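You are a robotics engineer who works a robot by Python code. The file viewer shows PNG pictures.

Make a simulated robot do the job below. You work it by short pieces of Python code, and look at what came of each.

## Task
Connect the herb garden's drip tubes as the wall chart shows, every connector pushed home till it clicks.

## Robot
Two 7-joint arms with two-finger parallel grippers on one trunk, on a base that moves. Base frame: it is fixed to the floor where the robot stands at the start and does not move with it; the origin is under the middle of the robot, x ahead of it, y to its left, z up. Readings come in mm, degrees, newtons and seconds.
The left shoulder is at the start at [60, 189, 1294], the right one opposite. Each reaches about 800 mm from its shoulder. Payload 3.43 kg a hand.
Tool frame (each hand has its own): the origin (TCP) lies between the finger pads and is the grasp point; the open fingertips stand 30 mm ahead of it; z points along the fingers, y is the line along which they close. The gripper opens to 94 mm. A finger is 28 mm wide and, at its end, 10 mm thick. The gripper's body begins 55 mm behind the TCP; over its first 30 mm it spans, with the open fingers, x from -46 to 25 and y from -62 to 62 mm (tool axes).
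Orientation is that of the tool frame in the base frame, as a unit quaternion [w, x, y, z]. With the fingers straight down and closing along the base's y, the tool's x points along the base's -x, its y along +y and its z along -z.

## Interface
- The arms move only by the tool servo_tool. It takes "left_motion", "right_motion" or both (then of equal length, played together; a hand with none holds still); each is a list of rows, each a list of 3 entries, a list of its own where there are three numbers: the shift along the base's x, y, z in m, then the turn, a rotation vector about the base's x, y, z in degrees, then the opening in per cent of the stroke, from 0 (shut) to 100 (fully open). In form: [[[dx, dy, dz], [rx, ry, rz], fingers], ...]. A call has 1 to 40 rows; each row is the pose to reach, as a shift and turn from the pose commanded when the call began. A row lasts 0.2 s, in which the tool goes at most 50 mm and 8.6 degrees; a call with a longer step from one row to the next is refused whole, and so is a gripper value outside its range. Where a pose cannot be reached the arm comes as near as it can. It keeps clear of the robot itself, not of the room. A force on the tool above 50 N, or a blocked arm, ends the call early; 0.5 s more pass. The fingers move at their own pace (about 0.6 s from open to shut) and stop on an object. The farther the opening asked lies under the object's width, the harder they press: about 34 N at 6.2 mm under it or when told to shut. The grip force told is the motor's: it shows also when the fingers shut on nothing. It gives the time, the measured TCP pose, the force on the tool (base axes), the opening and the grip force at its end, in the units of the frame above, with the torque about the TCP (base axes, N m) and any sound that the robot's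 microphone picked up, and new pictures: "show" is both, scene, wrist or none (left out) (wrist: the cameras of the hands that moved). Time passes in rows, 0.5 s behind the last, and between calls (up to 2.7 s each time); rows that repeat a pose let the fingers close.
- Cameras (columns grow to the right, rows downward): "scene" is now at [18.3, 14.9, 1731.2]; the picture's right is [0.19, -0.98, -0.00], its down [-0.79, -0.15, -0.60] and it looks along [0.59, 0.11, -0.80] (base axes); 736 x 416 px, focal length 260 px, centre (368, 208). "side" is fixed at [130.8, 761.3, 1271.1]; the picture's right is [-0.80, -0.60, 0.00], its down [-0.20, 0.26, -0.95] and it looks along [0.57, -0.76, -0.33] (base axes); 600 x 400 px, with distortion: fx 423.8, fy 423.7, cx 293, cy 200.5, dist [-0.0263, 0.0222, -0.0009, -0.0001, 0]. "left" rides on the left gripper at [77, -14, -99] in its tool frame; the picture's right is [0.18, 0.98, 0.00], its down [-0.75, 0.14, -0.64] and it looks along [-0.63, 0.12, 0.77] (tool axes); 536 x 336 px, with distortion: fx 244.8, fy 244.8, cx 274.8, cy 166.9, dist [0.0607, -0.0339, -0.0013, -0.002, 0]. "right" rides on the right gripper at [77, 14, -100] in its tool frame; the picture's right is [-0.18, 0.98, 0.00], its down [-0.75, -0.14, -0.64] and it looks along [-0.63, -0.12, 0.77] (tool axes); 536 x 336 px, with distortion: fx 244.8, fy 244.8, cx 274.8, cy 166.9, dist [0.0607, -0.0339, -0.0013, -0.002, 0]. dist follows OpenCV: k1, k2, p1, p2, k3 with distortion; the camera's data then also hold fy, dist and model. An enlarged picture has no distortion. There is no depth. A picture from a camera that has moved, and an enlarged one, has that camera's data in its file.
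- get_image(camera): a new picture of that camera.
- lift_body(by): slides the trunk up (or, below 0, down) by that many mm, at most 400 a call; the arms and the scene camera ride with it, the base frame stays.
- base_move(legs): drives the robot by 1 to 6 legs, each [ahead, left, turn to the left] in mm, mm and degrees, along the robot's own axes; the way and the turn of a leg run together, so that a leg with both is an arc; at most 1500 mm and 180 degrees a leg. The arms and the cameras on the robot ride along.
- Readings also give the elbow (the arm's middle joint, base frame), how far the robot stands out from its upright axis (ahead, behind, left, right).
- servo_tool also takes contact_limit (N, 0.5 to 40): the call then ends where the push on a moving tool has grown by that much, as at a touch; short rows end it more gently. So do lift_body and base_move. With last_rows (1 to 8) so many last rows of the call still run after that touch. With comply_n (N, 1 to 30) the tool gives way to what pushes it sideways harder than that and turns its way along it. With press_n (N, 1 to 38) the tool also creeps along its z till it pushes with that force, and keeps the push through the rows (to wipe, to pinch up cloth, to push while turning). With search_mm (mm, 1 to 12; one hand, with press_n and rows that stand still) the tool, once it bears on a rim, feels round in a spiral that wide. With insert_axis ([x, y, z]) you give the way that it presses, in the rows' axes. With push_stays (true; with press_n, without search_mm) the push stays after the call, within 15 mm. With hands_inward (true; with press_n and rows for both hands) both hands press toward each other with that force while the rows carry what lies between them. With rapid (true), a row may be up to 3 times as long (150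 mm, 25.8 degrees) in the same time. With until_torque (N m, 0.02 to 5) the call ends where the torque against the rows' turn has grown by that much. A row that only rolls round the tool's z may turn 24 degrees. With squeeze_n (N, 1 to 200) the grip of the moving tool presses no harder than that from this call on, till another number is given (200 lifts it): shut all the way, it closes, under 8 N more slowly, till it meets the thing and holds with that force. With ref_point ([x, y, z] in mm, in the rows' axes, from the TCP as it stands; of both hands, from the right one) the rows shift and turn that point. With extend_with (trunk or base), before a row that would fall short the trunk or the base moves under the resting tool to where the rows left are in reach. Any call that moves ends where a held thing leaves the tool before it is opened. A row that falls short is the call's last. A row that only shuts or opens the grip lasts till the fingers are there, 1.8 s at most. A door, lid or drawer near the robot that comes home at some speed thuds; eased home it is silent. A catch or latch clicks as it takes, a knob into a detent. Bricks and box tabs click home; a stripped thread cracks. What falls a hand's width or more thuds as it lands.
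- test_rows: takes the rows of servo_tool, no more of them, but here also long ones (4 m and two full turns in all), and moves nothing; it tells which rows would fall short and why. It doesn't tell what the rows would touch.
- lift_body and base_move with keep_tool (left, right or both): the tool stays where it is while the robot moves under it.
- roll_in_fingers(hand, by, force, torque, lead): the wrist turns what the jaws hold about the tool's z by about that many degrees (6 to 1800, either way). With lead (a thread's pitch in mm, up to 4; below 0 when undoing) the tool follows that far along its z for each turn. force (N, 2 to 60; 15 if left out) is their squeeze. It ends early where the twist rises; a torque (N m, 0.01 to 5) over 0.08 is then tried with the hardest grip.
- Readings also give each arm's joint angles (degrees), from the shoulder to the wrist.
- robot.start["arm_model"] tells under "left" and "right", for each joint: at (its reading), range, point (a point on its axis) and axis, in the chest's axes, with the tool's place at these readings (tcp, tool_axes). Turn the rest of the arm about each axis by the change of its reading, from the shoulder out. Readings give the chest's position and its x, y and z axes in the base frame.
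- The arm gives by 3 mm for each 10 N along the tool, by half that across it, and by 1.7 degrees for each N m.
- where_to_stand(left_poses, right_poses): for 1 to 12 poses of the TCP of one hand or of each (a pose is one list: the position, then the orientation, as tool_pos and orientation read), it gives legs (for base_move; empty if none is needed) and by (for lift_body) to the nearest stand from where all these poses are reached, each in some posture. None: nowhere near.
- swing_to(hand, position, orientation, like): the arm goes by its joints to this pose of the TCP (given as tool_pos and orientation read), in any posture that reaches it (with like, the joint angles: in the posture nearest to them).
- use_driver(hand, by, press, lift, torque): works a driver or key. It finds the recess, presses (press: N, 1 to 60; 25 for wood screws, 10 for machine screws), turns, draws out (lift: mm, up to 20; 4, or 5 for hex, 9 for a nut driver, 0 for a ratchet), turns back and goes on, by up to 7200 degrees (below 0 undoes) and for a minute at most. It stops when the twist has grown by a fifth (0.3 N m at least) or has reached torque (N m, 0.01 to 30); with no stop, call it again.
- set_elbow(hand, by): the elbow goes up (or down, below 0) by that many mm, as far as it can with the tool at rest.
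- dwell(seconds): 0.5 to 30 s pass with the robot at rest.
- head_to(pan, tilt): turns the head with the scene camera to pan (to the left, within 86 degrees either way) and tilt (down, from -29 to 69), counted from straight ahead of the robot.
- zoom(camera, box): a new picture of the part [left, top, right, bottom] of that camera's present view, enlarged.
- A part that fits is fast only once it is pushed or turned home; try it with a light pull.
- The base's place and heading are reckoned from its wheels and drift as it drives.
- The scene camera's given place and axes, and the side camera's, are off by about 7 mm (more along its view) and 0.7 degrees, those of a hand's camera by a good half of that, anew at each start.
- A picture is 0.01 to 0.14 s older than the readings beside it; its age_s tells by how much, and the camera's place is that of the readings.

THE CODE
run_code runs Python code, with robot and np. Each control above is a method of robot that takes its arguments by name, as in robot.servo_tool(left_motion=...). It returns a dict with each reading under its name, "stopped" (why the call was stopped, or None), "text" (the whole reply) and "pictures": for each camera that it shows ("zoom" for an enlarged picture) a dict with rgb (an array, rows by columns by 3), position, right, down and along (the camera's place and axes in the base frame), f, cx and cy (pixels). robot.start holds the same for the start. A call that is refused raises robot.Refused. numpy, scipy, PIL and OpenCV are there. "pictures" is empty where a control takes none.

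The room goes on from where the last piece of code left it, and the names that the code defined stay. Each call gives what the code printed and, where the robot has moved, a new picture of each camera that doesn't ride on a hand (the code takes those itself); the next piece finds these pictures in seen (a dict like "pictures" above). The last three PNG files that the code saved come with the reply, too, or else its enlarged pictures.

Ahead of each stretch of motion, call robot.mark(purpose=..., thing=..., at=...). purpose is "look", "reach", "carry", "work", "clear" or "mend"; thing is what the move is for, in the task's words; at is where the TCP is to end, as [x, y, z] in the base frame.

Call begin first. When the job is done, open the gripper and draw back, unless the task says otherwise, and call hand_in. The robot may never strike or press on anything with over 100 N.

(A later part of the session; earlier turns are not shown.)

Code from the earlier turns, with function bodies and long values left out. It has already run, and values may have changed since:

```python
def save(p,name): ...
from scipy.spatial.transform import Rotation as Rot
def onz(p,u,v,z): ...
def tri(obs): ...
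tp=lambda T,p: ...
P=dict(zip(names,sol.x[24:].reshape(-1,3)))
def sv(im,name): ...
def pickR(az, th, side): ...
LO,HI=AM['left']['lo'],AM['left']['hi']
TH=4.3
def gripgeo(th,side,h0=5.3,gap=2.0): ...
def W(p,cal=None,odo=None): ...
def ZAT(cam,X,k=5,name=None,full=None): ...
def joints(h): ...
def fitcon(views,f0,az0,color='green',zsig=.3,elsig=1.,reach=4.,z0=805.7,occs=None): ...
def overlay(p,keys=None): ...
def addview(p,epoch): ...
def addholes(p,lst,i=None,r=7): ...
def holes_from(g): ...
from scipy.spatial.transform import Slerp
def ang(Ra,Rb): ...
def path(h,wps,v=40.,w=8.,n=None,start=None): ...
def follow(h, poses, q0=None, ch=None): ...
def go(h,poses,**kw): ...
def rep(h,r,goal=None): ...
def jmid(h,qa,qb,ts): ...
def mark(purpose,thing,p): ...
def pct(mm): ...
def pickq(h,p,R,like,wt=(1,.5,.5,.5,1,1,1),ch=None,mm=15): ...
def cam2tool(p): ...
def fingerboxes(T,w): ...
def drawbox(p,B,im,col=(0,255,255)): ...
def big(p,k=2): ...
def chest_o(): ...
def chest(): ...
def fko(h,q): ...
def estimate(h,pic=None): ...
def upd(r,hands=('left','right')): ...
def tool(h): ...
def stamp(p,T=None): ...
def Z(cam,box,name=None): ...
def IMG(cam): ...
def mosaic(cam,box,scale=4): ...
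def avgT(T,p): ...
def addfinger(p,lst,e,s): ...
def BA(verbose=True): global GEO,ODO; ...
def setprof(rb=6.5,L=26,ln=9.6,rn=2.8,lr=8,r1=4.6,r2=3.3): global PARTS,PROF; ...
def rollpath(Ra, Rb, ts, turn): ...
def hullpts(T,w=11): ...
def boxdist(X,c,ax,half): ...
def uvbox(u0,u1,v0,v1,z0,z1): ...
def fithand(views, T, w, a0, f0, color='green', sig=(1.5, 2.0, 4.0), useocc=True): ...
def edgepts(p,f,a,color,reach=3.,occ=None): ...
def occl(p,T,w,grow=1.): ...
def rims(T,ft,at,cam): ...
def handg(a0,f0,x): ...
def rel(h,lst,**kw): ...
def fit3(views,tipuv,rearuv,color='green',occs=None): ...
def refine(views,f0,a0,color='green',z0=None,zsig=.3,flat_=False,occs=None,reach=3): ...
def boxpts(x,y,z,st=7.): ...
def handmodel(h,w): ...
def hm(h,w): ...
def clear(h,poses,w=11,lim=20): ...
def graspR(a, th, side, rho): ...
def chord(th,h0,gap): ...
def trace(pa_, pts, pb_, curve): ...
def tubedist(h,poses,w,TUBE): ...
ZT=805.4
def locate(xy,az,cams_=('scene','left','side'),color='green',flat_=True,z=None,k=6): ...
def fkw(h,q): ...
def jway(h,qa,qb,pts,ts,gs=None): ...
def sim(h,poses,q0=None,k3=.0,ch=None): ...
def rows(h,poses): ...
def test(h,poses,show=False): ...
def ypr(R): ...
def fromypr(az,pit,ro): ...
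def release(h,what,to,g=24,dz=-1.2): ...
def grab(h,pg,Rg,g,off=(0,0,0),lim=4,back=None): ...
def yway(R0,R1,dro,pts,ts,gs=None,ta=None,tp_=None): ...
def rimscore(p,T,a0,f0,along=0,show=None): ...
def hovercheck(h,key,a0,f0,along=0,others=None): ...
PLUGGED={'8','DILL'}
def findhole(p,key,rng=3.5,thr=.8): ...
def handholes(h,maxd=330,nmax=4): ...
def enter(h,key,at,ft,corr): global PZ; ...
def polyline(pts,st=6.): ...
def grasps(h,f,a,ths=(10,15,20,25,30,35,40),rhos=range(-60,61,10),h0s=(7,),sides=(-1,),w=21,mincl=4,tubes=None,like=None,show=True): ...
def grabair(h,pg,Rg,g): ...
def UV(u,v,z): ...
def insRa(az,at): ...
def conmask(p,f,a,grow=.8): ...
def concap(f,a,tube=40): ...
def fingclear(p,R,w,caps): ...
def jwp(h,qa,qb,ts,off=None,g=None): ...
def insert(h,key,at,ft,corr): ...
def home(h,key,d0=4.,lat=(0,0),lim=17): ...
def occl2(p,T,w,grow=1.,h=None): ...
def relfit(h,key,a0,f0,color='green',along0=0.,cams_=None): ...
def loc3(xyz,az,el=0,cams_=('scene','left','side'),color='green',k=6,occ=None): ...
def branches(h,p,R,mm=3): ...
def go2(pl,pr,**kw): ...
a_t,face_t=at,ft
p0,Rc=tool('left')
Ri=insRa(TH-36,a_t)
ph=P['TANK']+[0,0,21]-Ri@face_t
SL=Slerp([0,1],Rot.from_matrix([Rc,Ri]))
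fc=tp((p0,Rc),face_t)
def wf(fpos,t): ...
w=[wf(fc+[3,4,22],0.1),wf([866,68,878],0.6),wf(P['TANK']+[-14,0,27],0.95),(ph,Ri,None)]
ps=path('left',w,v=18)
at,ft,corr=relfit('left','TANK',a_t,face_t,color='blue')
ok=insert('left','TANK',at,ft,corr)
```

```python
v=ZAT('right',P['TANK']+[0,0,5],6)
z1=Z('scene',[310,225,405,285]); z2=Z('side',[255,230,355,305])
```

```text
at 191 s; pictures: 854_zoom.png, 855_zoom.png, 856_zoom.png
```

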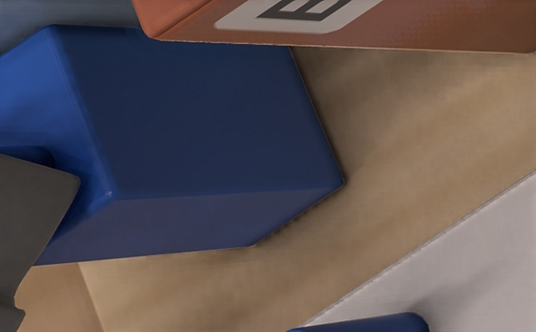

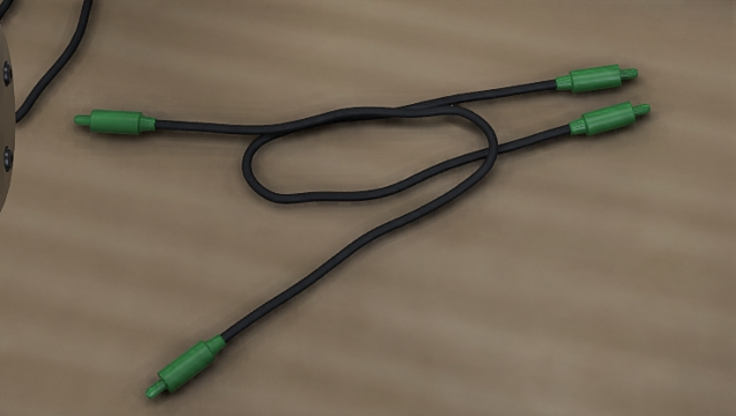

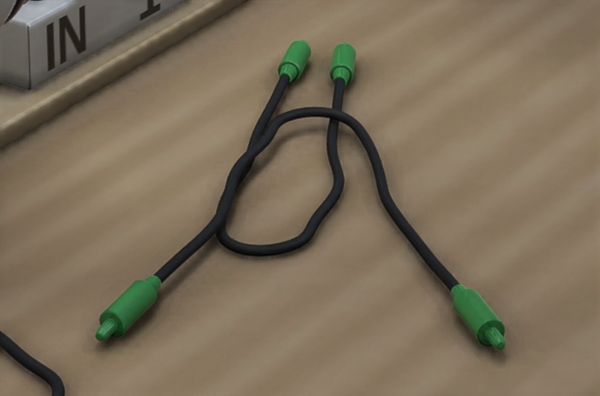

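```python
zs=W(z1)
CN={}
for nm,(t_,r_) in dict(M1=((76,120),(155,125)),M2=((149,396),(222,340)),N1=((637,73),(557,86)),N2=((650,107),(571,130))).items():
    t3=onz(zs,*t_,ZT); r3=onz(zs,*r_,ZT); d=t3-r3; az=np.degrees(np.arctan2(d[1],d[0])); mid=t3-d/np.linalg.norm(d)*23
    print(nm,mid,az)
    CN[nm]=locate(mid[:2],az,('scene','side'))
print(CN)
```

```text
M1 [651.89 160.25 805.4 ] 100.61632536656464
face [650.42 175.13 804.58] axis [-0.16  0.99 -0.06] az 99.0 el -3.6 shifts [[0.0, -0.2], [0.1, 0.2]] n [120, 120] err 0.07
M2 [536.79  80.   805.4 ] 145.33170127253777
face [526.18  88.7  805.33] axis [-0.82  0.58 -0.  ] az 144.7 el -0.2 shifts [[-0.2, -0.1], [0.1, -0.3]] n [120, 120] err 0.07
N1 [739.79 -74.44 805.4 ] -64.85018756208387
face [746.49 -85.98 805.03] axis [ 0.42 -0.91 -0.03] az -65.3 el -1.5 shifts [[-0.1, -0.1], [0.2, -0.1]] n [120, 120] err 0.08
N2 [718.74 -86.57 805.4 ] -57.317049777772674
face [726.37 -96.96 805.16] axis [ 0.53 -0.85 -0.02] az -58.2 el -1.0 shifts [[-0.0, -0.3], [0.2, 0.0]] n [120, 120] err 0.07
{'M1': (array([650.42, 175.13, 804.58]), array([-0.16,  0.99, -0.06])), 'M2': (array([526.18,  88.7 , 805.33]), array([-0.82,  0.58, -0.  ])), 'N1': (array([746.49, -85.98, 805.03]), array([ 0.42, -0.91, -0.03])), 'N2': (array([726.37, -96.96, 805.16]), array([ 0.53, -0.85, -0.02]))}
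at 191 s; pictures: fit.png
```

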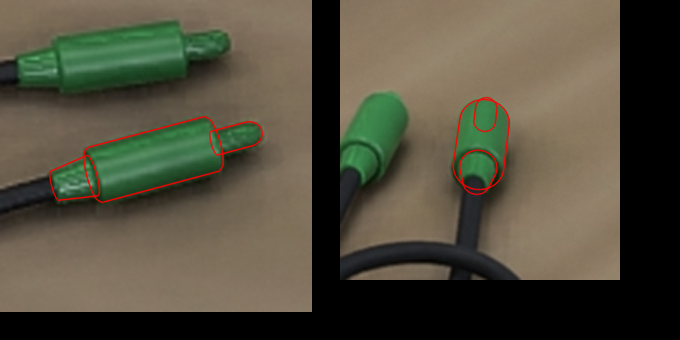

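```python
print(joints('left'))
for nm in ('M1','M2'):
  f,a=CN[nm]; az=np.degrees(np.arctan2(a[1],a[0]))
  for th_ in (20,25):
    a_,f_=gripgeo(th_,-1,5.2,2); Rg=pickR(az,th_,-1); pg=np.array([f[0],f[1],ZT])-Rg@f_
    print(nm,th_,pg.round(0),ypr(Rg).round(0),branches('left',pg,Rg),clear('left',[(pg,Rg,None)],17))
a_,f_=gripgeo(25,-1,5.2,2)
for key in ('4','CHIVES','5'):
  for az in (-60,-50,-40,-30,-10,0,10,20):
    Ri=insRa(az,a_); ph=P[key]+[0,0,10]-Ri@f_
    print(key,az,branches('left',ph,Ri),'| R',branches('right',ph,Ri))
```

```text
[  13.5   80.2   10.2   64.5  -59.9  -56.  -157.3]
M1 20 [654. 150. 833.] [99. 70.  0.] [[1, 45, 47, 70, 132, -27, -42], [1, 45, 47, 70, -48, 27, 138]] {'tip/table': 0.5}
M1 25 [655. 148. 833.] [99. 65.  0.] [[-2, 46, 47, 69, 128, -32, -35], [-2, 46, 47, 69, -52, 32, 145]] {'tip/table': 0.5}
M2 20 [547.  74. 833.] [145.  70.  -0.] [[-6, 45, 38, 93, 151, -23, -4], [-6, 30, 67, 71, -22, 31, 167]] {'tip/table': 0.5}
M2 25 [549.  73. 833.] [145.  65.   0.] [[-8, 47, 39, 88, 154, -30, -6], [-8, 33, 68, 65, -21, 39, 167]] {'tip/table': 0.5}
4 -60 [[-16, 69, 46, 27, -73, -45, -138], [-16, 69, 46, 27, 107, 45, 42]] | R [[-28, 84, 32, 13, 111, -76, 127]]
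4 -50 [[-20, 65, 42, 43, -50, -42, -155], [-20, 65, 42, 43, 130, 42, 25]] | R [[-28, 70, 48, 20, 102, -67, 134]]
4 -40 [[-24, 57, 61, 29, -33, -35, -161], [-24, 61, 46, 46, 151, 40, 14]] | R [[-27, 62, 47, 41, 87, -59, 147]]
4 -30 [] | R [[-25, 58, 45, 55, 70, -56, 158], [-25, 52, 83, 6, -97, 52, -44]]
4 -10 [[-39, 60, 52, 38, 36, -39, 161], [-39, 62, 44, 47, -146, 41, -16]] | R [[-17, 40, 83, 33, 41, -45, 163], [-17, 40, 83, 33, -139, 45, -17]]
4 0 [[-43, 65, 46, 37, 57, -42, 150], [-43, 65, 46, 37, -123, 42, -30]] | R [[-11, 40, 78, 45, -161, 48, -6]]
4 10 [[-46, 71, 46, 21, 79, -46, 134], [-46, 71, 46, 21, -101, 46, -46]] | R []
4 20 [[-48, 83, 30, 19, 93, -55, 125]] | R [[1, 42, 71, 52, 160, 51, 6]]
CHIVES -60 [[-1, 69, 40, 13, -99, -55, -114]] | R []
CHIVES -50 [[-4, 59, 42, 34, -81, -45, -130], [-4, 58, 49, 26, 96, 45, 55]] | R []
CHIVES -40 [[-7, 52, 46, 43, -62, -39, -142], [-7, 52, 46, 43, 118, 39, 38]] | R [[-34, 93, 6, 14, 109, -70, 108]]
CHIVES -30 [[-11, 51, 42, 55, -38, -36, -158], [-11, 51, 42, 55, 142, 36, 22]] | R [[-33, 70, 38, 14, 101, -59, 115]]
CHIVES -10 [[-20, 41, 81, 10, 18, -18, 166]] | R [[-28, 52, 47, 42, 68, -42, 140], [-28, 52, 47, 42, -112, 42, -40]]
CHIVES 0 [[-25, 49, 44, 54, 33, -35, 161], [-25, 49, 44, 54, -147, 35, -19]] | R [[-24, 49, 45, 53, 45, -38, 155], [-24, 49, 45, 53, -135, 38, -25]]
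CHIVES 10 [[-29, 51, 49, 41, 59, -37, 144], [-29, 51, 49, 41, -121, 37, -36]] | R [[-20, 47, 45, 58, 22, -36, 168], [-20, 47, 45, 58, -158, 36, -12]]
CHIVES 20 [[-32, 56, 46, 32, 79, -43, 130], [-32, 56, 46, 32, -101, 43, -50]] | R []
5 -60 [[-23, 75, 41, 19, -73, -39, -132], [-23, 75, 41, 19, 107, 39, 48]] | R [[-22, 74, 45, 17, 106, -70, 131]]
5 -50 [[-27, 69, 46, 26, -49, -33, -148], [-27, 69, 46, 26, 131, 33, 32]] | R [[-21, 64, 47, 36, 93, -61, 143]]
5 -40 [[-31, 65, 59, 14, -29, -25, -159], [-31, 65, 55, 22, 154, 28, 18]] | R [[-19, 59, 48, 50, 76, -57, 154]]
5 -30 [] | R [[-16, 51, 60, 48, 61, -53, 160], [-16, 48, 67, 40, -117, 52, -24]]
5 -10 [[-44, 70, 43, 28, 53, -35, 146], [-44, 70, 43, 28, -127, 35, -34]] | R [[-7, 37, 89, 30, 29, -43, 167], [-7, 38, 84, 37, -153, 46, -11]]
5 0 [[-48, 77, 42, 13, 79, -40, 126], [-48, 77, 42, 13, -101, 40, -54]] | R []
5 10 [[-51, 90, 19, 20, 91, -49, 121], [-51, 91, 23, 12, -87, 49, -63]] | R []
5 20 [] | R [[11, 38, 87, 31, -36, -44, -165], [11, 40, 81, 38, 146, 47, 13]]
at 191 s; pictures: none, as the robot has not moved
```

```python
print(joints('right'))
CN['C1']=locate([602,263],-91,('scene','side')); CN['C2']=locate([562,263],-91,('scene','side'))
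for nm,hs in (('M1',['right']),('M2',['right']),('N1',['left','right']),('N2',['left','right']),('C1',['left']),('C2',['left'])):
  f,a=CN[nm]; az=np.degrees(np.arctan2(a[1],a[0]))
  for h_ in hs:
   for th_ in (15,25):
    a_,f_=gripgeo(th_,-1,5.2,2); Rg=pickR(az,th_,-1); pg=np.array([f[0],f[1],ZT])-Rg@f_
    print(nm,h_,th_,pg.round(0),ypr(Rg).round(0),branches(h_,pg,Rg))
```

```text
[ -13.4   -4.4   76.1   77.1 -109.1   29.2  -40.4]
face [601.65 248.56 805.03] axis [ 0.03 -1.   -0.03] az -88.2 el -1.6 shifts [[0.0, 0.0], [0.0, 0.0]] n [0, 120] err 0.05
face [561.89 248.57 804.98] axis [ 0.03 -1.   -0.03] az -88.3 el -1.8 shifts [[0.0, 0.0], [0.0, -0.1]] n [0, 120] err 0.05
M1 right 15 [654. 152. 833.] [99. 75. -0.] [[-46, 89, 7, 27, 15, 48, -58]]
M1 right 25 [655. 148. 833.] [99. 65.  0.] [[-43, 78, 31, 18, -150, -42, 108], [-43, 78, 31, 18, 30, 42, -72]]
M2 right 15 [545.  75. 833.] [145.  75.  -0.] [[-49, 56, 43, 45, -156, -39, 69], [-49, 56, 43, 45, 24, 39, -111]]
M2 right 25 [549.  73. 833.] [145.  65.   0.] [[-45, 59, 42, 43, -143, -45, 56], [-45, 59, 42, 43, 37, 45, -124]]
N1 left 15 [737. -65. 833.] [-65.  75.  -0.] [[-12, 49, 49, 52, -149, -25, 95], [-12, 49, 49, 52, 31, 25, -85]]
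N1 left 25 [735. -61. 833.] [-65.  65.  -0.] [[-8, 50, 45, 61, -117, -25, 59], [-8, 50, 45, 61, 63, 25, -121]]
N1 right 15 [737. -65. 833.] [-65.  75.  -0.] [[-34, 68, 31, 35, 161, -50, -64], [-34, 68, 31, 35, -19, 50, 116]]
N1 right 25 [735. -61. 833.] [-65.  65.  -0.] [[-38, 74, 40, 13, 153, -64, -59]]
N2 left 15 [714. -77. 833.] [-58.  75.  -0.] [[-15, 46, 48, 62, -141, -18, 95], [-15, 46, 48, 62, 39, 18, -85]]
N2 left 25 [712. -74. 833.] [-58.  65.   0.] [[-11, 46, 47, 69, -95, -19, 47], [-11, 46, 47, 69, 85, 19, -133]]
N2 right 15 [714. -77. 833.] [-58.  75.  -0.] [[-34, 58, 42, 40, 158, -43, -66], [-34, 58, 42, 40, -22, 43, 114]]
N2 right 25 [712. -74. 833.] [-58.  65.   0.] [[-39, 61, 45, 31, 148, -52, -57], [-39, 63, 38, 40, -33, 49, 125]]
C1 left 15 [601. 272. 833.] [-88.  75.  -0.] [[37, 52, 38, 66, -160, -35, 33], [37, 47, 48, 57, 19, 38, -146]]
C1 left 25 [601. 276. 833.] [-88.  65.   0.] [[41, 56, 41, 53, -156, -50, 28], [41, 56, 41, 53, 24, 50, -152]]
C2 left 15 [561. 272. 833.] [-88.  75.   0.] [[41, 49, 39, 75, -158, -30, 26], [41, 44, 49, 66, 20, 33, -152]]
C2 left 25 [561. 276. 833.] [-88.  65.   0.] [[45, 52, 42, 62, -156, -45, 23], [45, 52, 42, 62, 24, 45, -157]]
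at 191 s; pictures: fit.png
```

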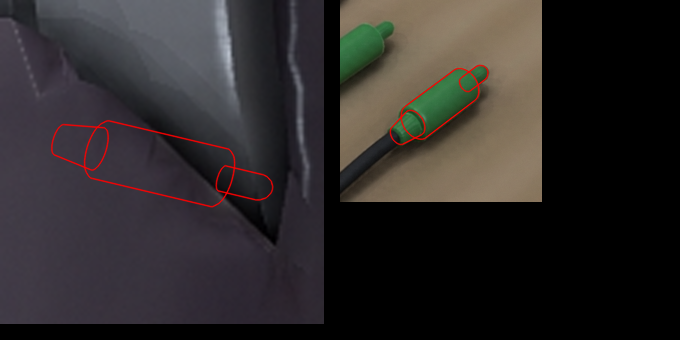

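```python
h='right'; th=25; side=-1
f,a=CN['M2']; azM=np.degrees(np.arctan2(a[1],a[0]))
a_t,face_t=gripgeo(th,-1,5.2,2); Rg=pickR(azM,th,-1); pg=np.array([f[0],f[1],ZT])-Rg@face_t
pre=pg+[0,0,35]
qa=joints('right'); qb=pickq('right',pre+[0,0,40],Rg,np.array([-45,55,42,50,-143,-42,56.]))
print(qb)
w=jwp('right',qa,qb[0] if isinstance(qb,tuple) else qb,[0.2,0.4,0.6,0.8,1.0])
for x in w: print(x[0].round(0),ypr(x[1]).round(0),x[2:])
```

```text
[ -44.6    48.08   35.88   58.53 -144.32  -46.13   57.15]
[ 765. -179. 1002.] [   4.   49. -153.] (None,)
[739. -79. 978.] [  32.   57. -123.] (None,)
[687.  -0. 953.] [ 64.  63. -89.] (None,)
[620.  51. 929.] [103.  66. -46.] (None,)
[549.  73. 908.] [145.  65.  -0.] (None,)
at 191 s; pictures: none, as the robot has not moved
```

```python
G=17.0
p0,_=tool('right')
pts=[p0+(pre+[0,0,30]-p0)*t+[12*np.sin(np.pi*t),12*np.sin(np.pi*t),22*np.sin(np.pi*t)] for t in (0.2,0.4,0.6,0.8,0.97)]
wr=[(pts[i],w[i][1],pct(G)) for i in range(5)]+[(pre,Rg,pct(G))]
pr=path('right',wr,v=34)
print(len(pr),test('right',pr,True),clear('right',pr,G))
pl0,Rl=tool('left')
Rl2=fromypr(-45,42,165) if True else None
wl=[(pl0-Rl[:,2]*26,Rl,pct(18)),(pl0+[-55,55,45],Rl,pct(18)),(np.array([790,190,1000.]),Rl2,pct(18))]
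pl=path('left',wl,v=22)
print(len(pl),test('left',pl,True),clear('left',pl,18))
```

```text
15 rows; min margin 7 min |j6| 2 err 0.1 end [ -45.   64.   13.   73. -140.  -40.   51.]
[ -14.   -4.   74.   79. -110.   26.  -37.]
[ -17.  -10.   80.   79. -118.   15.  -21.]
[ -21.  -10.   81.   76. -115.    2.  -16.]
[ -26.    1.   69.   80. -105.   -8.  -17.]
[ -31.   22.   44.   90. -105.  -16.   -9.]
[ -36.   42.   22.   93. -120.  -24.   16.]
[ -43.   58.   11.   81. -140.  -40.   49.]
[ -45.   64.   13.   73. -140.  -40.   51.]
every row is in reach
15 True {}
10 rows; min margin 12 min |j6| 50 err 0.0 end [  28.   50.   18.   74. -111.  -51. -115.]
[  14.   78.   14.   64.  -60.  -56. -158.]
[  18.   70.   21.   68.  -63.  -59. -160.]
[  23.   63.   25.   71.  -67.  -61. -159.]
[  26.   55.   23.   74.  -85.  -53. -142.]
[  28.   51.   19.   75. -106.  -51. -120.]
every row is in reach
10 True {'tip/tankblock': 5.7}
at 191 s; pictures: scene, side
```

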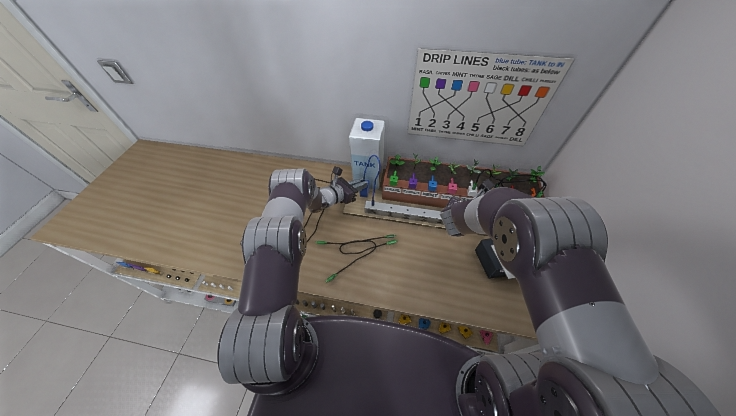

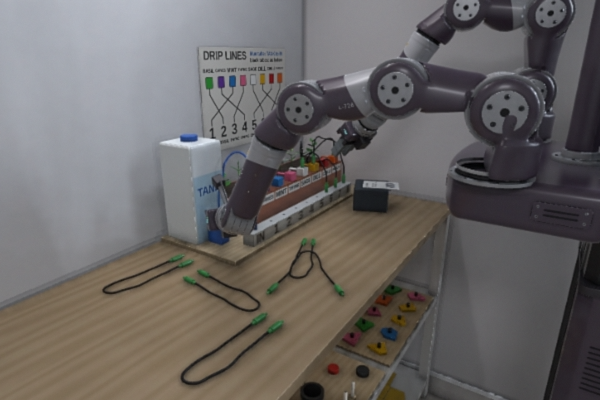

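```python
park=np.array([790,190,1000.])
release('left','blue tube',park,g=18)
pl0,Rl=tool('left')
wl=[(pl0-Rl[:,2]*26,Rl,pct(18)),(pl0+[-58,55,48],fromypr(-34,27,168),pct(18)),(park,fromypr(-38,42,140),pct(18))]
pl=path('left',wl,v=26)
if test('left',pl): r=go('left',pl)
mark('reach','black tube for port 5',pg)
pr=path('right',wr,v=34)
r=go('right',pr)
f2,a2=locate(f[:2]-13*a[:2],azM,('scene','right','side'))[:2]
print(f2-f,np.degrees(np.arctan2(a2[1],a2[0]))-azM)
zz=ZAT('side',P['TANK']+[0,0,10],8)
```

```text
t 192.0 pos [885.26  83.85 890.13]  F [0.4, 0.3, 1.4] M [0.03, -0.03, 0.01] w 17.7 grip 0.2 q [  14.   80.   10.   64.  -60.  -56. -157.] chest z 1199.2 stopped None ["left joints allow a turn about the tool's z of: [10.0, -330.0]"]
9 rows; min margin 14 min |j6| 45 err 0.0 end [  27.   48.   17.   81. -103.  -46.  -92.]
every row is in reach
t 194.3 pos [789.7  191.57 998.67] err [-0.3   1.57 -1.33] 0.3deg F [0.2, -0.3, -0.2] M [0.01, 0.01, 0.01] w 17.6 grip 0.2 q [  28.   54.    4.   90. -101.  -45.  -96.] chest z 1199.0 stopped None ["left joints allow a turn about the tool's z of: [80.0, -260.0]"]
t 197.7 pos [551.07  74.04 867.01] err [ 2.54  1.14 -1.29] 0.6deg F [0.2, 0.1, -0.1] M [0.01, -0.04, 0.05] w 17.6 grip 0.1 q [ -44.   63.   16.   69. -141.  -42.   52.] chest z 1200.1 stopped None ["right joints allow a turn about the tool's z of: [120.0, -230.0]"]
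face [525.15  89.43 805.37] axis [-0.82  0.57 -0.01] az 145.0 el -0.5 shifts [[-0.9, 0.6], [0.1, -0.9], [0.6, 0.1]] n [120, 105, 120] err 0.10
[-1.03  0.73  0.03] 0.2903995206388572
at 198 s; pictures: scene, side, fit.png
```

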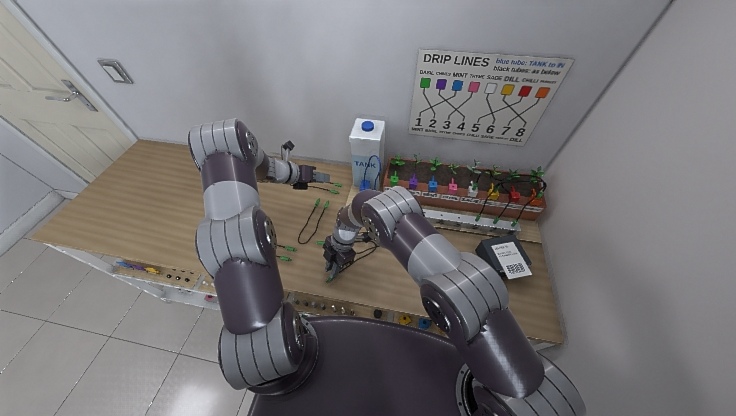

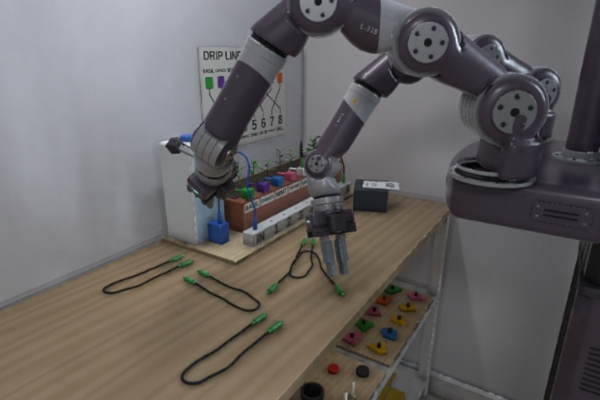

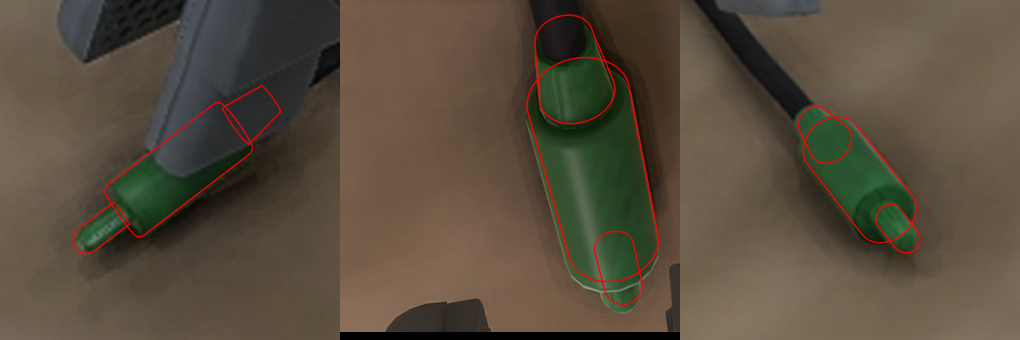

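```python
f=np.array([f2[0],f2[1],ZT]); azM=np.degrees(np.arctan2(a2[1],a2[0]))
Rg=pickR(azM,th,-1); pg=f-Rg@face_t
grab('right',pg,Rg,17.6)
T=tool('right')
at,ft,im=rimscore(W(ZAT('right',tp(T,face_t-12*a_t),6)),T,a_t,face_t,0)
print(at,ft,a_t,face_t); sv(im,'z1.png')
z=Z('scene',[470,150,560,235])
```

```text
t 200.5 pos [546.06  71.47 833.28] err [-1.52 -2.28 -0.03] 0.3deg F [0.0, -0.5, -0.6] M [0.01, 0.0, -0.04] w 10.2 grip 34.6 q [ -45.   68.   17.   67. -138.  -39.   48.] chest z 1200.0 stopped stopped in row 10 (right hand): the force on the tool changed by as much as was asked; the commanded pose now lies on the row's line, as far along as the tool got ["right joints allow a turn about the tool's z of: [120.0, -230.0]", "stopped in row 10 (right hand): the force on the tool changed by as much as was asked; the commanded pose now lies on the row's line, as far along as the tool got"]
rim fit [[176.4, -0.3, -2.0], [173.2, -0.3, -2.5], [166.7, -0.5, -2.5]]
[-0.92  0.    0.39] [-13.45   0.    35.87] [-0.91  0.    0.42] [-13.01   0.    36.86]
at 201 s; pictures: scene, side, z1.png
```

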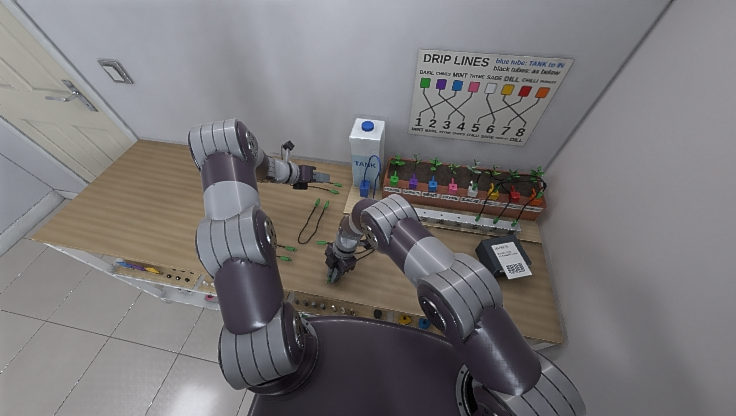

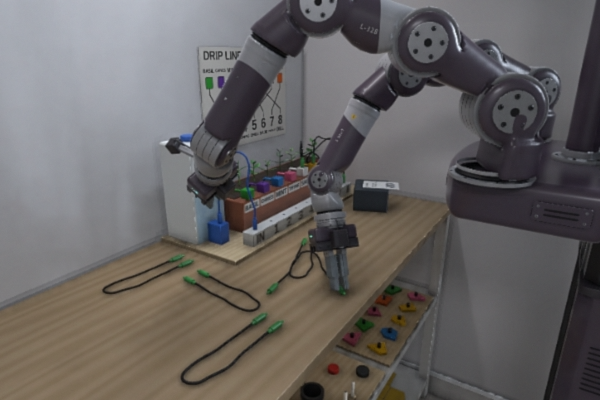

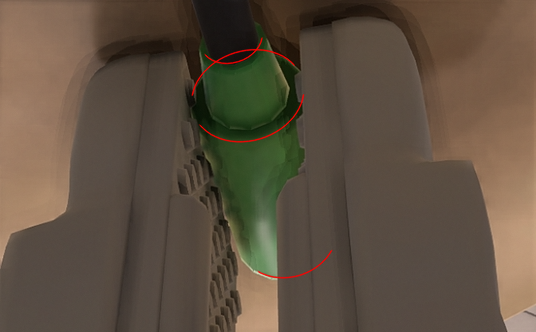

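```python
a_t,face_t=at,ft
p0,R0_=tool('right'); Ri=insRa(-13,a_t); ph=P['5']+[0,0,21]-Ri@face_t
SL=Slerp([0,1],Rot.from_matrix([R0_,Ri]))
w=[(np.array(p,float),SL(t).as_matrix(),None) for p,t in [((552,70,872),0.03),((585,64,960),0.25),((630,55,1040),0.52),((668,35,1100),0.76)]]
ps=path('right',w,v=24)
print(len(ps)); ok=test('right',ps,True); print(clear('right',ps), ph, branches('right',ph,Ri), clear('right',[(ph-[0,0,21],Ri,None)],11,30))
```

```text
14
14 rows; min margin 0 min |j6| 34 err 214.0 end [ -59.   42.   -1.   70. -164.  -67.  101.]
[ -45.   66.   17.   68. -139.  -39.   50.]
[ -46.   58.   17.   74. -147.  -37.   57.]
[ -48.   51.   15.   78. -164.  -35.   71.]
[ -51.   48.   10.   81. -164.  -37.   86.]
[ -53.   47.    4.   79. -164.  -46.   97.]
[ -56.   45.    1.   74. -164.  -56.  101.]
[ -58.   43.   -1.   71. -164.  -65.  100.]
right hand would fall short: row 6, 7, 8, 9, 10, 11, 12, 13, 14 (row 6: joint 5 at its end (1 is at the shoulder); short by 22.0 mm and 5.0 degrees; another posture of the arm reaches the last pose; with extend_with the robot looks for a place from which the rows are in reach)
{'tip/table': 11.1} [ 830.06 -295.46  894.33] [[-9, 37, 89, 30, 34, -46, 166], [-9, 38, 83, 38, -147, 49, -12]] {'tip/manifold': 1.8, 'body/manifold': 15.7}
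at 201 s; pictures: scene, side
```

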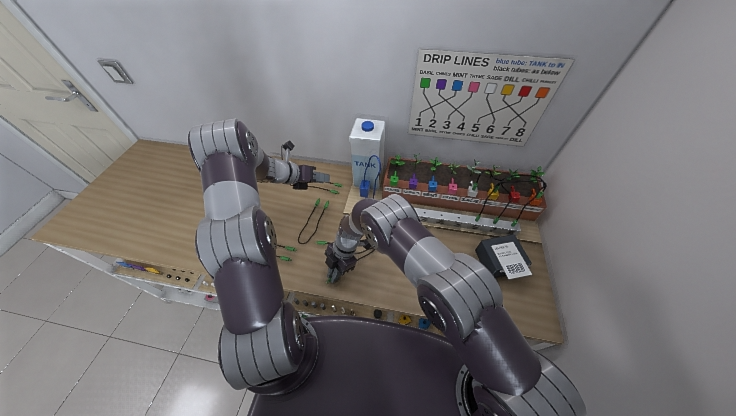

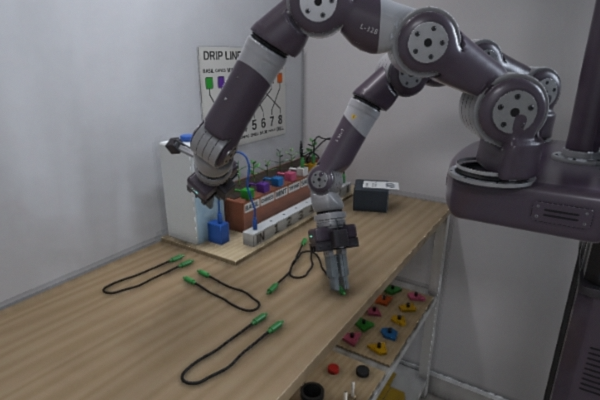

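```python
qa=joints('right')
Rb=fromypr(12,38,180); pb=np.array([680,25,1090.])
print(branches('right',pb,Rb))
qb=pickq('right',pb,Rb,np.array([-40,25,30,85,-110,25,-20.])); print(qb)
w=jwp('right',qa,qb,[0.15,0.3,0.45,0.6,0.8,1.0])
for x in w: print(x[0].round(0),ypr(x[1]).round(0),(x[1]@a_t).round(2))
```

```text
[[-52, 13, 47, 81, 85, -34, 127], [-52, 13, 47, 81, -95, 34, -53]]
[ -52.4    26.55   20.9    99.55 -103.59   34.8   -42.21]
[573.  93. 863.] [116.  68. -38.] [-0.87  0.49 -0.08]
[600. 105. 897.] [ 86.  67. -75.] [-0.87  0.43 -0.26]
[625. 107. 935.] [  63.   62. -106.] [-0.81  0.37 -0.46]
[648.  98. 976.] [  45.   56. -131.] [-0.69  0.29 -0.66]
[ 670.   70. 1033.] [  27.   47. -157.] [-0.48  0.16 -0.86]
[ 680.   25. 1090.] [ 12.  38. 180.] [-0.26 -0.05 -0.96]
at 201 s; pictures: none, as the robot has not moved
```

```python
w=[(p0+[4,3,14],SL(0.0).as_matrix(),None)]+[(x[0]+np.array([0,-8,8.])*(i<5),x[1],None) for i,x in enumerate(w)]
ps=path('right',w,v=26)
print(len(ps)); ok=test('right',ps); print(clear('right',ps))
if ok:
    mark('carry','black tube to port 5',ph)
    r=go('right',ps)
    robot_t=None
    z1=Z('scene',[280,170,440,300]); z2=Z('side',[200,130,400,330])
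```

```text
15
15 rows; min margin 20 min |j6| 1 err 0.0 end [ -52.   28.   18.  101. -104.   35.  -41.]
every row is in reach
{'tip/table': 11.6}
t 204.0 pos [ 680.01   24.91 1090.98] err [-0.16 -0.22  0.78] 0.2deg F [-0.3, -0.5, 0.7] M [-0.02, -0.02, 0.0] w 10.2 grip 34.0 q [ -52.   40.   -5.  115. -108.   35.  -37.] chest z 1200.0 stopped None ["right joints allow a turn about the tool's z of: [210.0, -130.0]"]
at 206 s; pictures: scene, side, 916_zoom.png, 917_zoom.png
```

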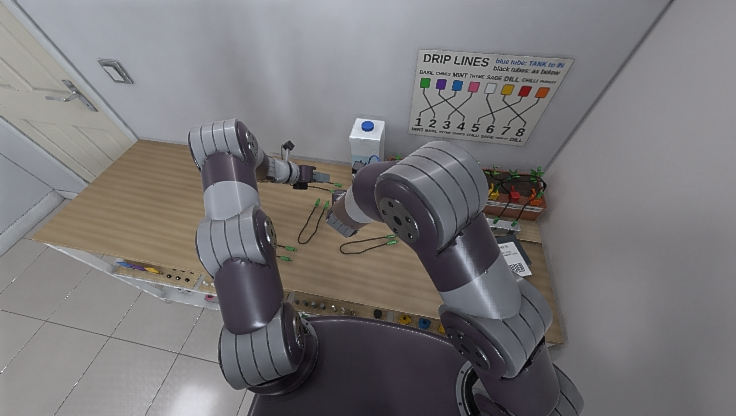

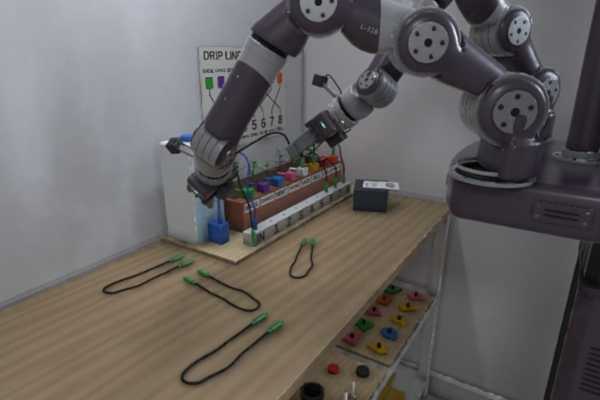

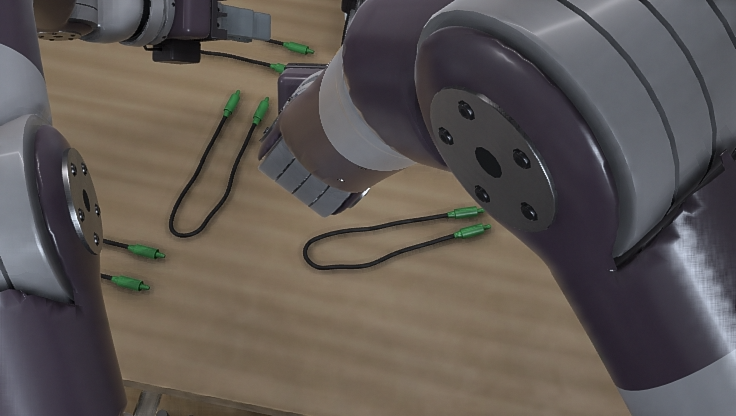

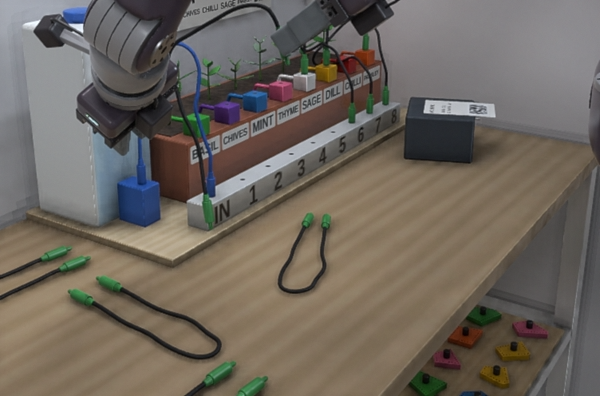

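```python
z2=Z('side',[215,120,305,255]); zl=IMG('left'); zr=IMG('right')
sv(np.hstack([zl['rgb'],zr['rgb']]),'h.png'); save(z2,'s.png')
```

```text
at 208 s; pictures: h.png, s.png
```

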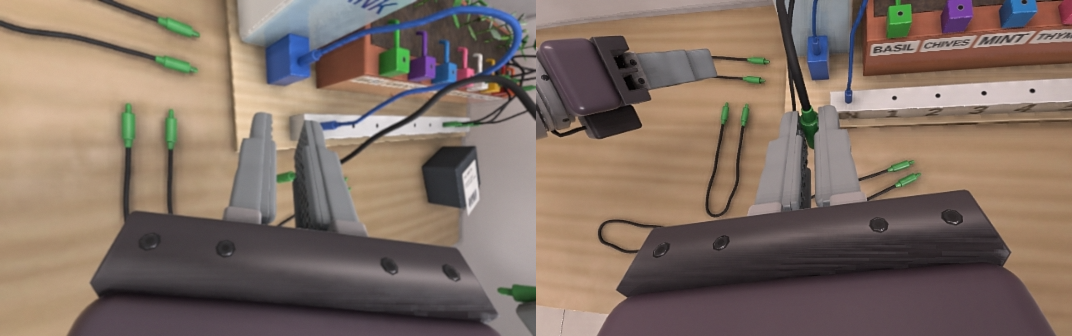

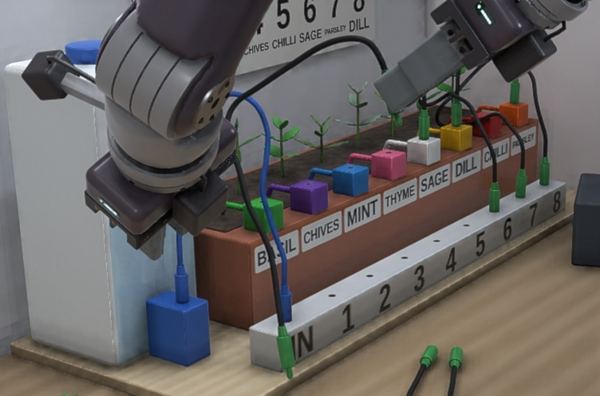

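```python
zd=W(z2); wl_=W(zl)
print(tri([(zd,292,377),(wl_,276,178)]), tp(tool('right'),face_t))
print(tri([(zd,228,115),(wl_,445,90)]))
```

```text
(array([763.24,  85.6 , 838.01]), [0.2, 0.2]) [ 699.52   29.14 1058.28]
(array([ 839.42,   74.46, 1033.88]), [9.7, 9.7])
at 208 s; pictures: none, as the robot has not moved
```

```python
z1=Z('scene',[470,155,560,230]); z2=Z('side',[295,130,360,200])
```

```text
at 208 s; pictures: 922_zoom.png, 923_zoom.png
```

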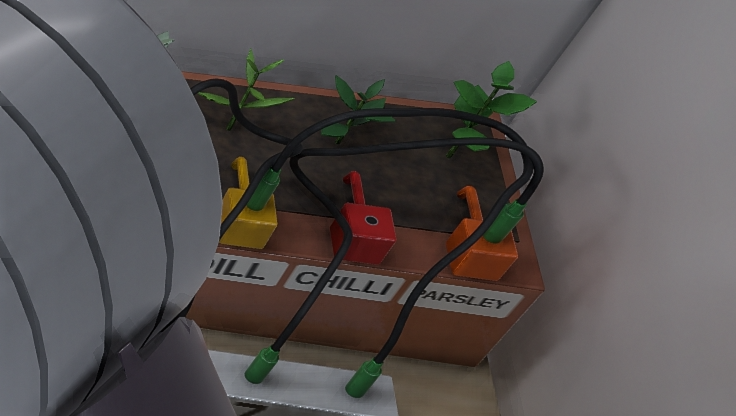

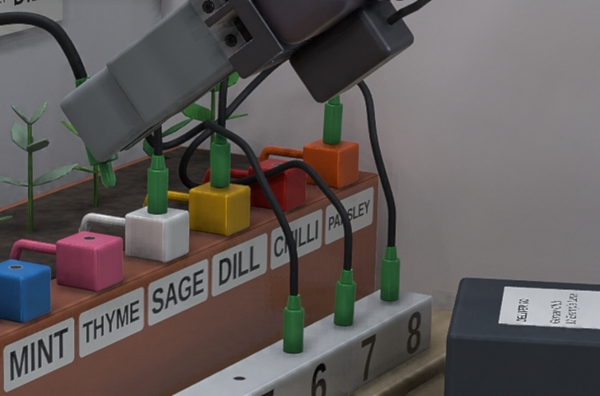

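```python
thc=np.degrees(np.arcsin(a_t[2]))
w=[(np.array([674,-70,1088.]),fromypr(2,32,180),None),(np.array([664,-160,1065.]),fromypr(-8,25,180),None),(np.array([668,-188,1015.]),Ri,None),(np.array([700,-212,975.]),Ri,None)]
ps=path('right',w,v=26)
print(len(ps)); ok=test('right',ps); print(clear('right',ps))
if ok:
    r=go('right',ps)
    z1=Z('scene',[340,170,500,290]); z2=Z('side',[240,130,400,290])
```

```text
13
13 rows; min margin 0 min |j6| 36 err 38.7 end [ -34.   15.   74.   86. -126.   55.   -5.]
right hand would fall short: row 10, 11, 12, 13 (row 10: joint 2, 3, 6 at its end (1 is at the shoulder); short by 20.0 mm and 2.0 degrees; another posture of the arm reaches the last pose; with extend_with the robot looks for a place from which the rows are in reach)
{}
at 208 s; pictures: scene, side
```

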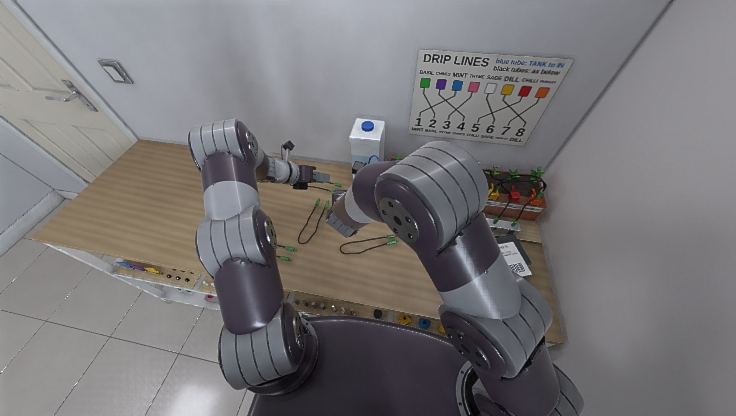

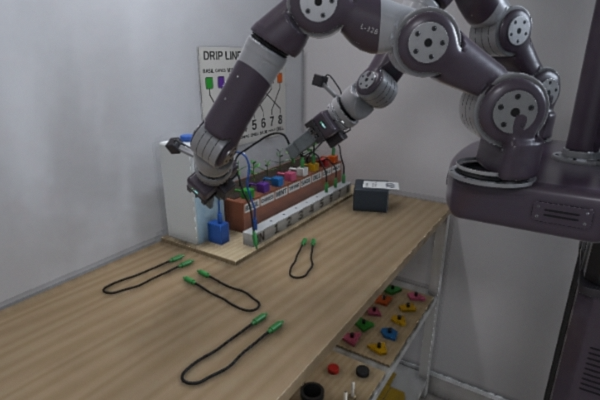

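```python
w=[(np.array([674,-70,1092.]),fromypr(5,39,180),None),(np.array([672,-160,1080.]),fromypr(-3,40,180),None),(np.array([682,-192,1035.]),fromypr(-7,39,180),None),(np.array([725,-226,985.]),fromypr(-10,34,180),None)]
w2=[(np.array([790,-270,932.]),fromypr(-12,27,180),None),(ph+[-6,3,9],Ri,None),(ph,Ri,None)]
psall=path('right',w+w2,v=26)
ok=test('right',psall,True); print(clear('right',psall))
if ok:
    r=go('right',path('right',w,v=26))
    z1=Z('scene',[340,170,500,290]); z2=Z('side',[240,130,400,290])
```

```text
20 rows; min margin 0 min |j6| 35 err 4.2 end [  -9.   44.   66.   56. -150.   55.   -7.]
[ -52.   36.    0.  114. -108.   36.  -37.]
[ -49.   27.   11.  116. -111.   37.  -32.]
[ -45.   18.   19.  119. -114.   37.  -28.]
[ -39.   11.   27.  121. -119.   38.  -23.]
[ -35.    9.   35.  120. -124.   40.  -17.]
[ -31.   14.   44.  113. -132.   46.   -8.]
[ -25.   20.   51.  102. -138.   51.   -6.]
[ -19.   26.   57.   90. -143.   54.   -5.]
[ -14.   33.   62.   76. -147.   55.   -6.]
[ -10.   42.   65.   61. -150.   55.   -7.]
every row is in reach
{}
t 211.0 pos [ 724.   -226.4   985.63] err [-1.   -0.4   0.63] 0.3deg F [-0.4, 0.2, 0.6] M [0.0, 0.01, 0.01] w 10.2 grip 33.7 q [ -24.   32.   32.  115. -141.   55.   -1.] chest z 1200.2 stopped None ["right joints allow a turn about the tool's z of: [180.0, -170.0]"]
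at 212 s; pictures: scene, side, 930_zoom.png, 931_zoom.png
```

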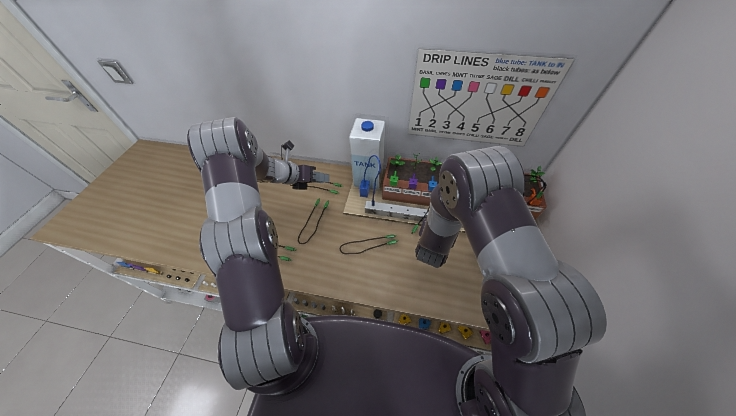

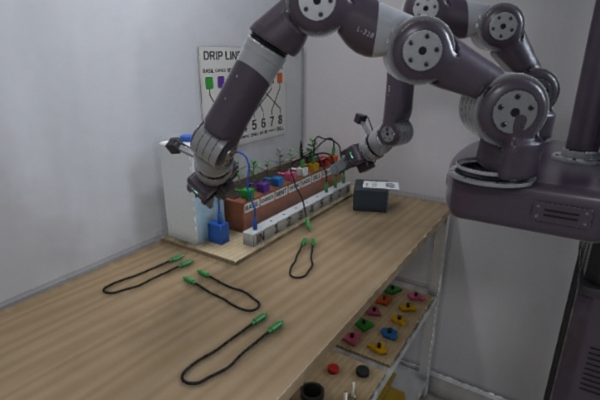

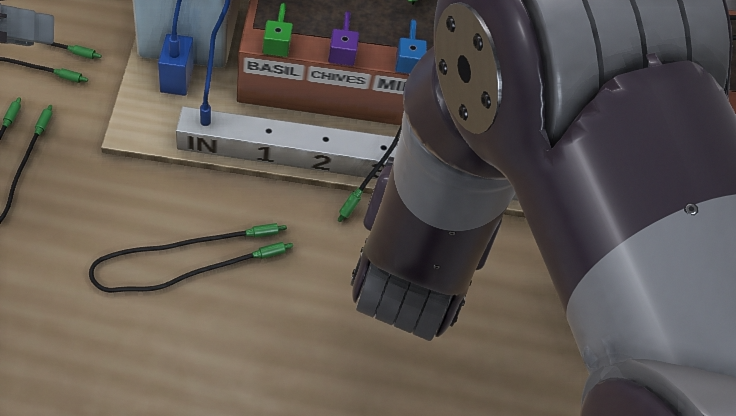

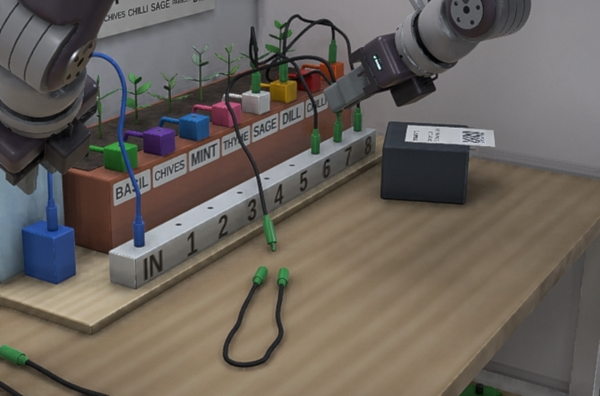

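```python
for az in (-13,-22,-30):
    Ri=insRa(az,a_t); ph=P['5']+[0,0,21]-Ri@face_t
    w2=[(np.array([790,-266,932.]),fromypr((az-10)/2,28,180),None),(ph+[-6,3,9],Ri,None),(ph,Ri,None),(ph-[0,0,26],Ri,None)]
    print(az); test('right',path('right',w2,v=20))
    print(branches('right',ph-[0,0,21],Ri))
print(robot.start['arm_model']['right'] if False else [LO,HI])
```

```text
-13
11 rows; min margin 0 min |j6| 54 err 6.3 end [  -9.   50.   66.   51. -150.   55.   -7.]
every row is in reach
[[-9, 43, 89, 25, 34, -46, 166], [-9, 44, 83, 32, -147, 49, -12]]
-22
11 rows; min margin 0 min |j6| 54 err 7.3 end [ -14.   54.   59.   52. -135.   55.  -12.]
every row is in reach
[[-14, 47, 80, 29, 50, -50, 160], [-14, 47, 85, 21, -128, 48, -23]]
-30
11 rows; min margin 0 min |j6| 54 err 9.2 end [ -17.   59.   51.   53. -121.   55.  -16.]
every row is in reach
[[-17, 54, 61, 43, 61, -55, 160], [-17, 51, 80, 19, -113, 51, -30]]
[array([-129.,  -18.,  -26.,    2., -164., -115., -172.]), array([129., 155.,  95., 147., 164.,  55., 172.])]
at 212 s; pictures: scene, side
```

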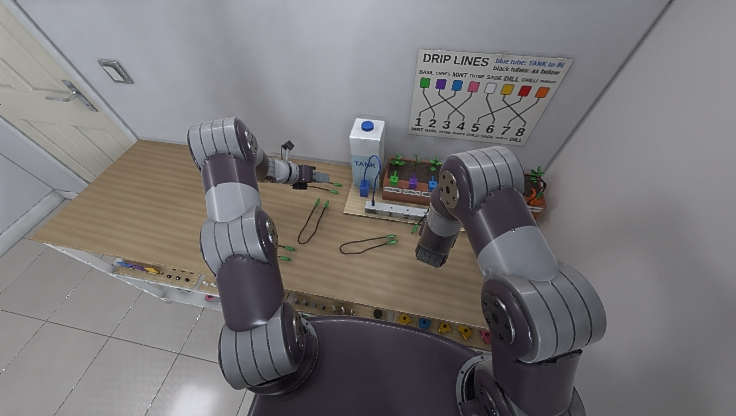

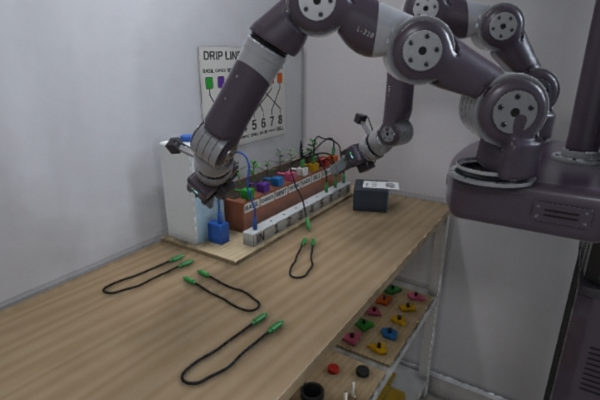

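```python
Ri=insRa(-14,a_t); ph=P['5']+[0,0,21]-Ri@face_t
w2=[(np.array([790,-268,934.]),fromypr(-12,28,180),None),(ph+[-6,3,9],Ri,None),(ph,Ri,None)]
r=go('right',path('right',w2,v=20))
at,ft,corr=relfit('right','5',a_t,face_t)
print(at,ft,corr, r.get('right_elbow') or [k for k in r if 'elb' in k])
```

```text
t 214.1 pos [ 830.78 -295.02  894.87] err [ 0.6  -0.04  0.54] 0.4deg F [-0.1, -0.6, -0.2] M [-0.03, -0.01, -0.01] w 10.2 grip 34.2 q [ -10.   42.   70.   52. -148.   54.   -8.] chest z 1199.9 stopped None ["right joints allow a turn about the tool's z of: [190.0, -160.0]"]
rim fit [[218.0, 0.1, -1.5], [218.0, 0.3, -2.0], [217.4, 0.3, -1.5]]
holes [('THYME', [-1.3, -2.8]), ('4', [-0.8, -1.8]), ('MINT', [-2.2, -3.1]), ('2', [-1.9, -2.2])] views [('side', True, 85), ('scene', True, 14), ('left', True, 44)]
tool corr [-1.26 -0.2  -1.62] [0.02 0.01 0.05] along 1.8 | tip-hole [ 0.16 -0.16  7.98] axis [-0.03  0.01 -1.  ]
[-0.93  0.    0.36] [-14.77   0.    37.47] [-1.26 -0.16 -1.63] [540.5, -272.3, 1225.8]
at 215 s; pictures: scene, side, z1.png
```

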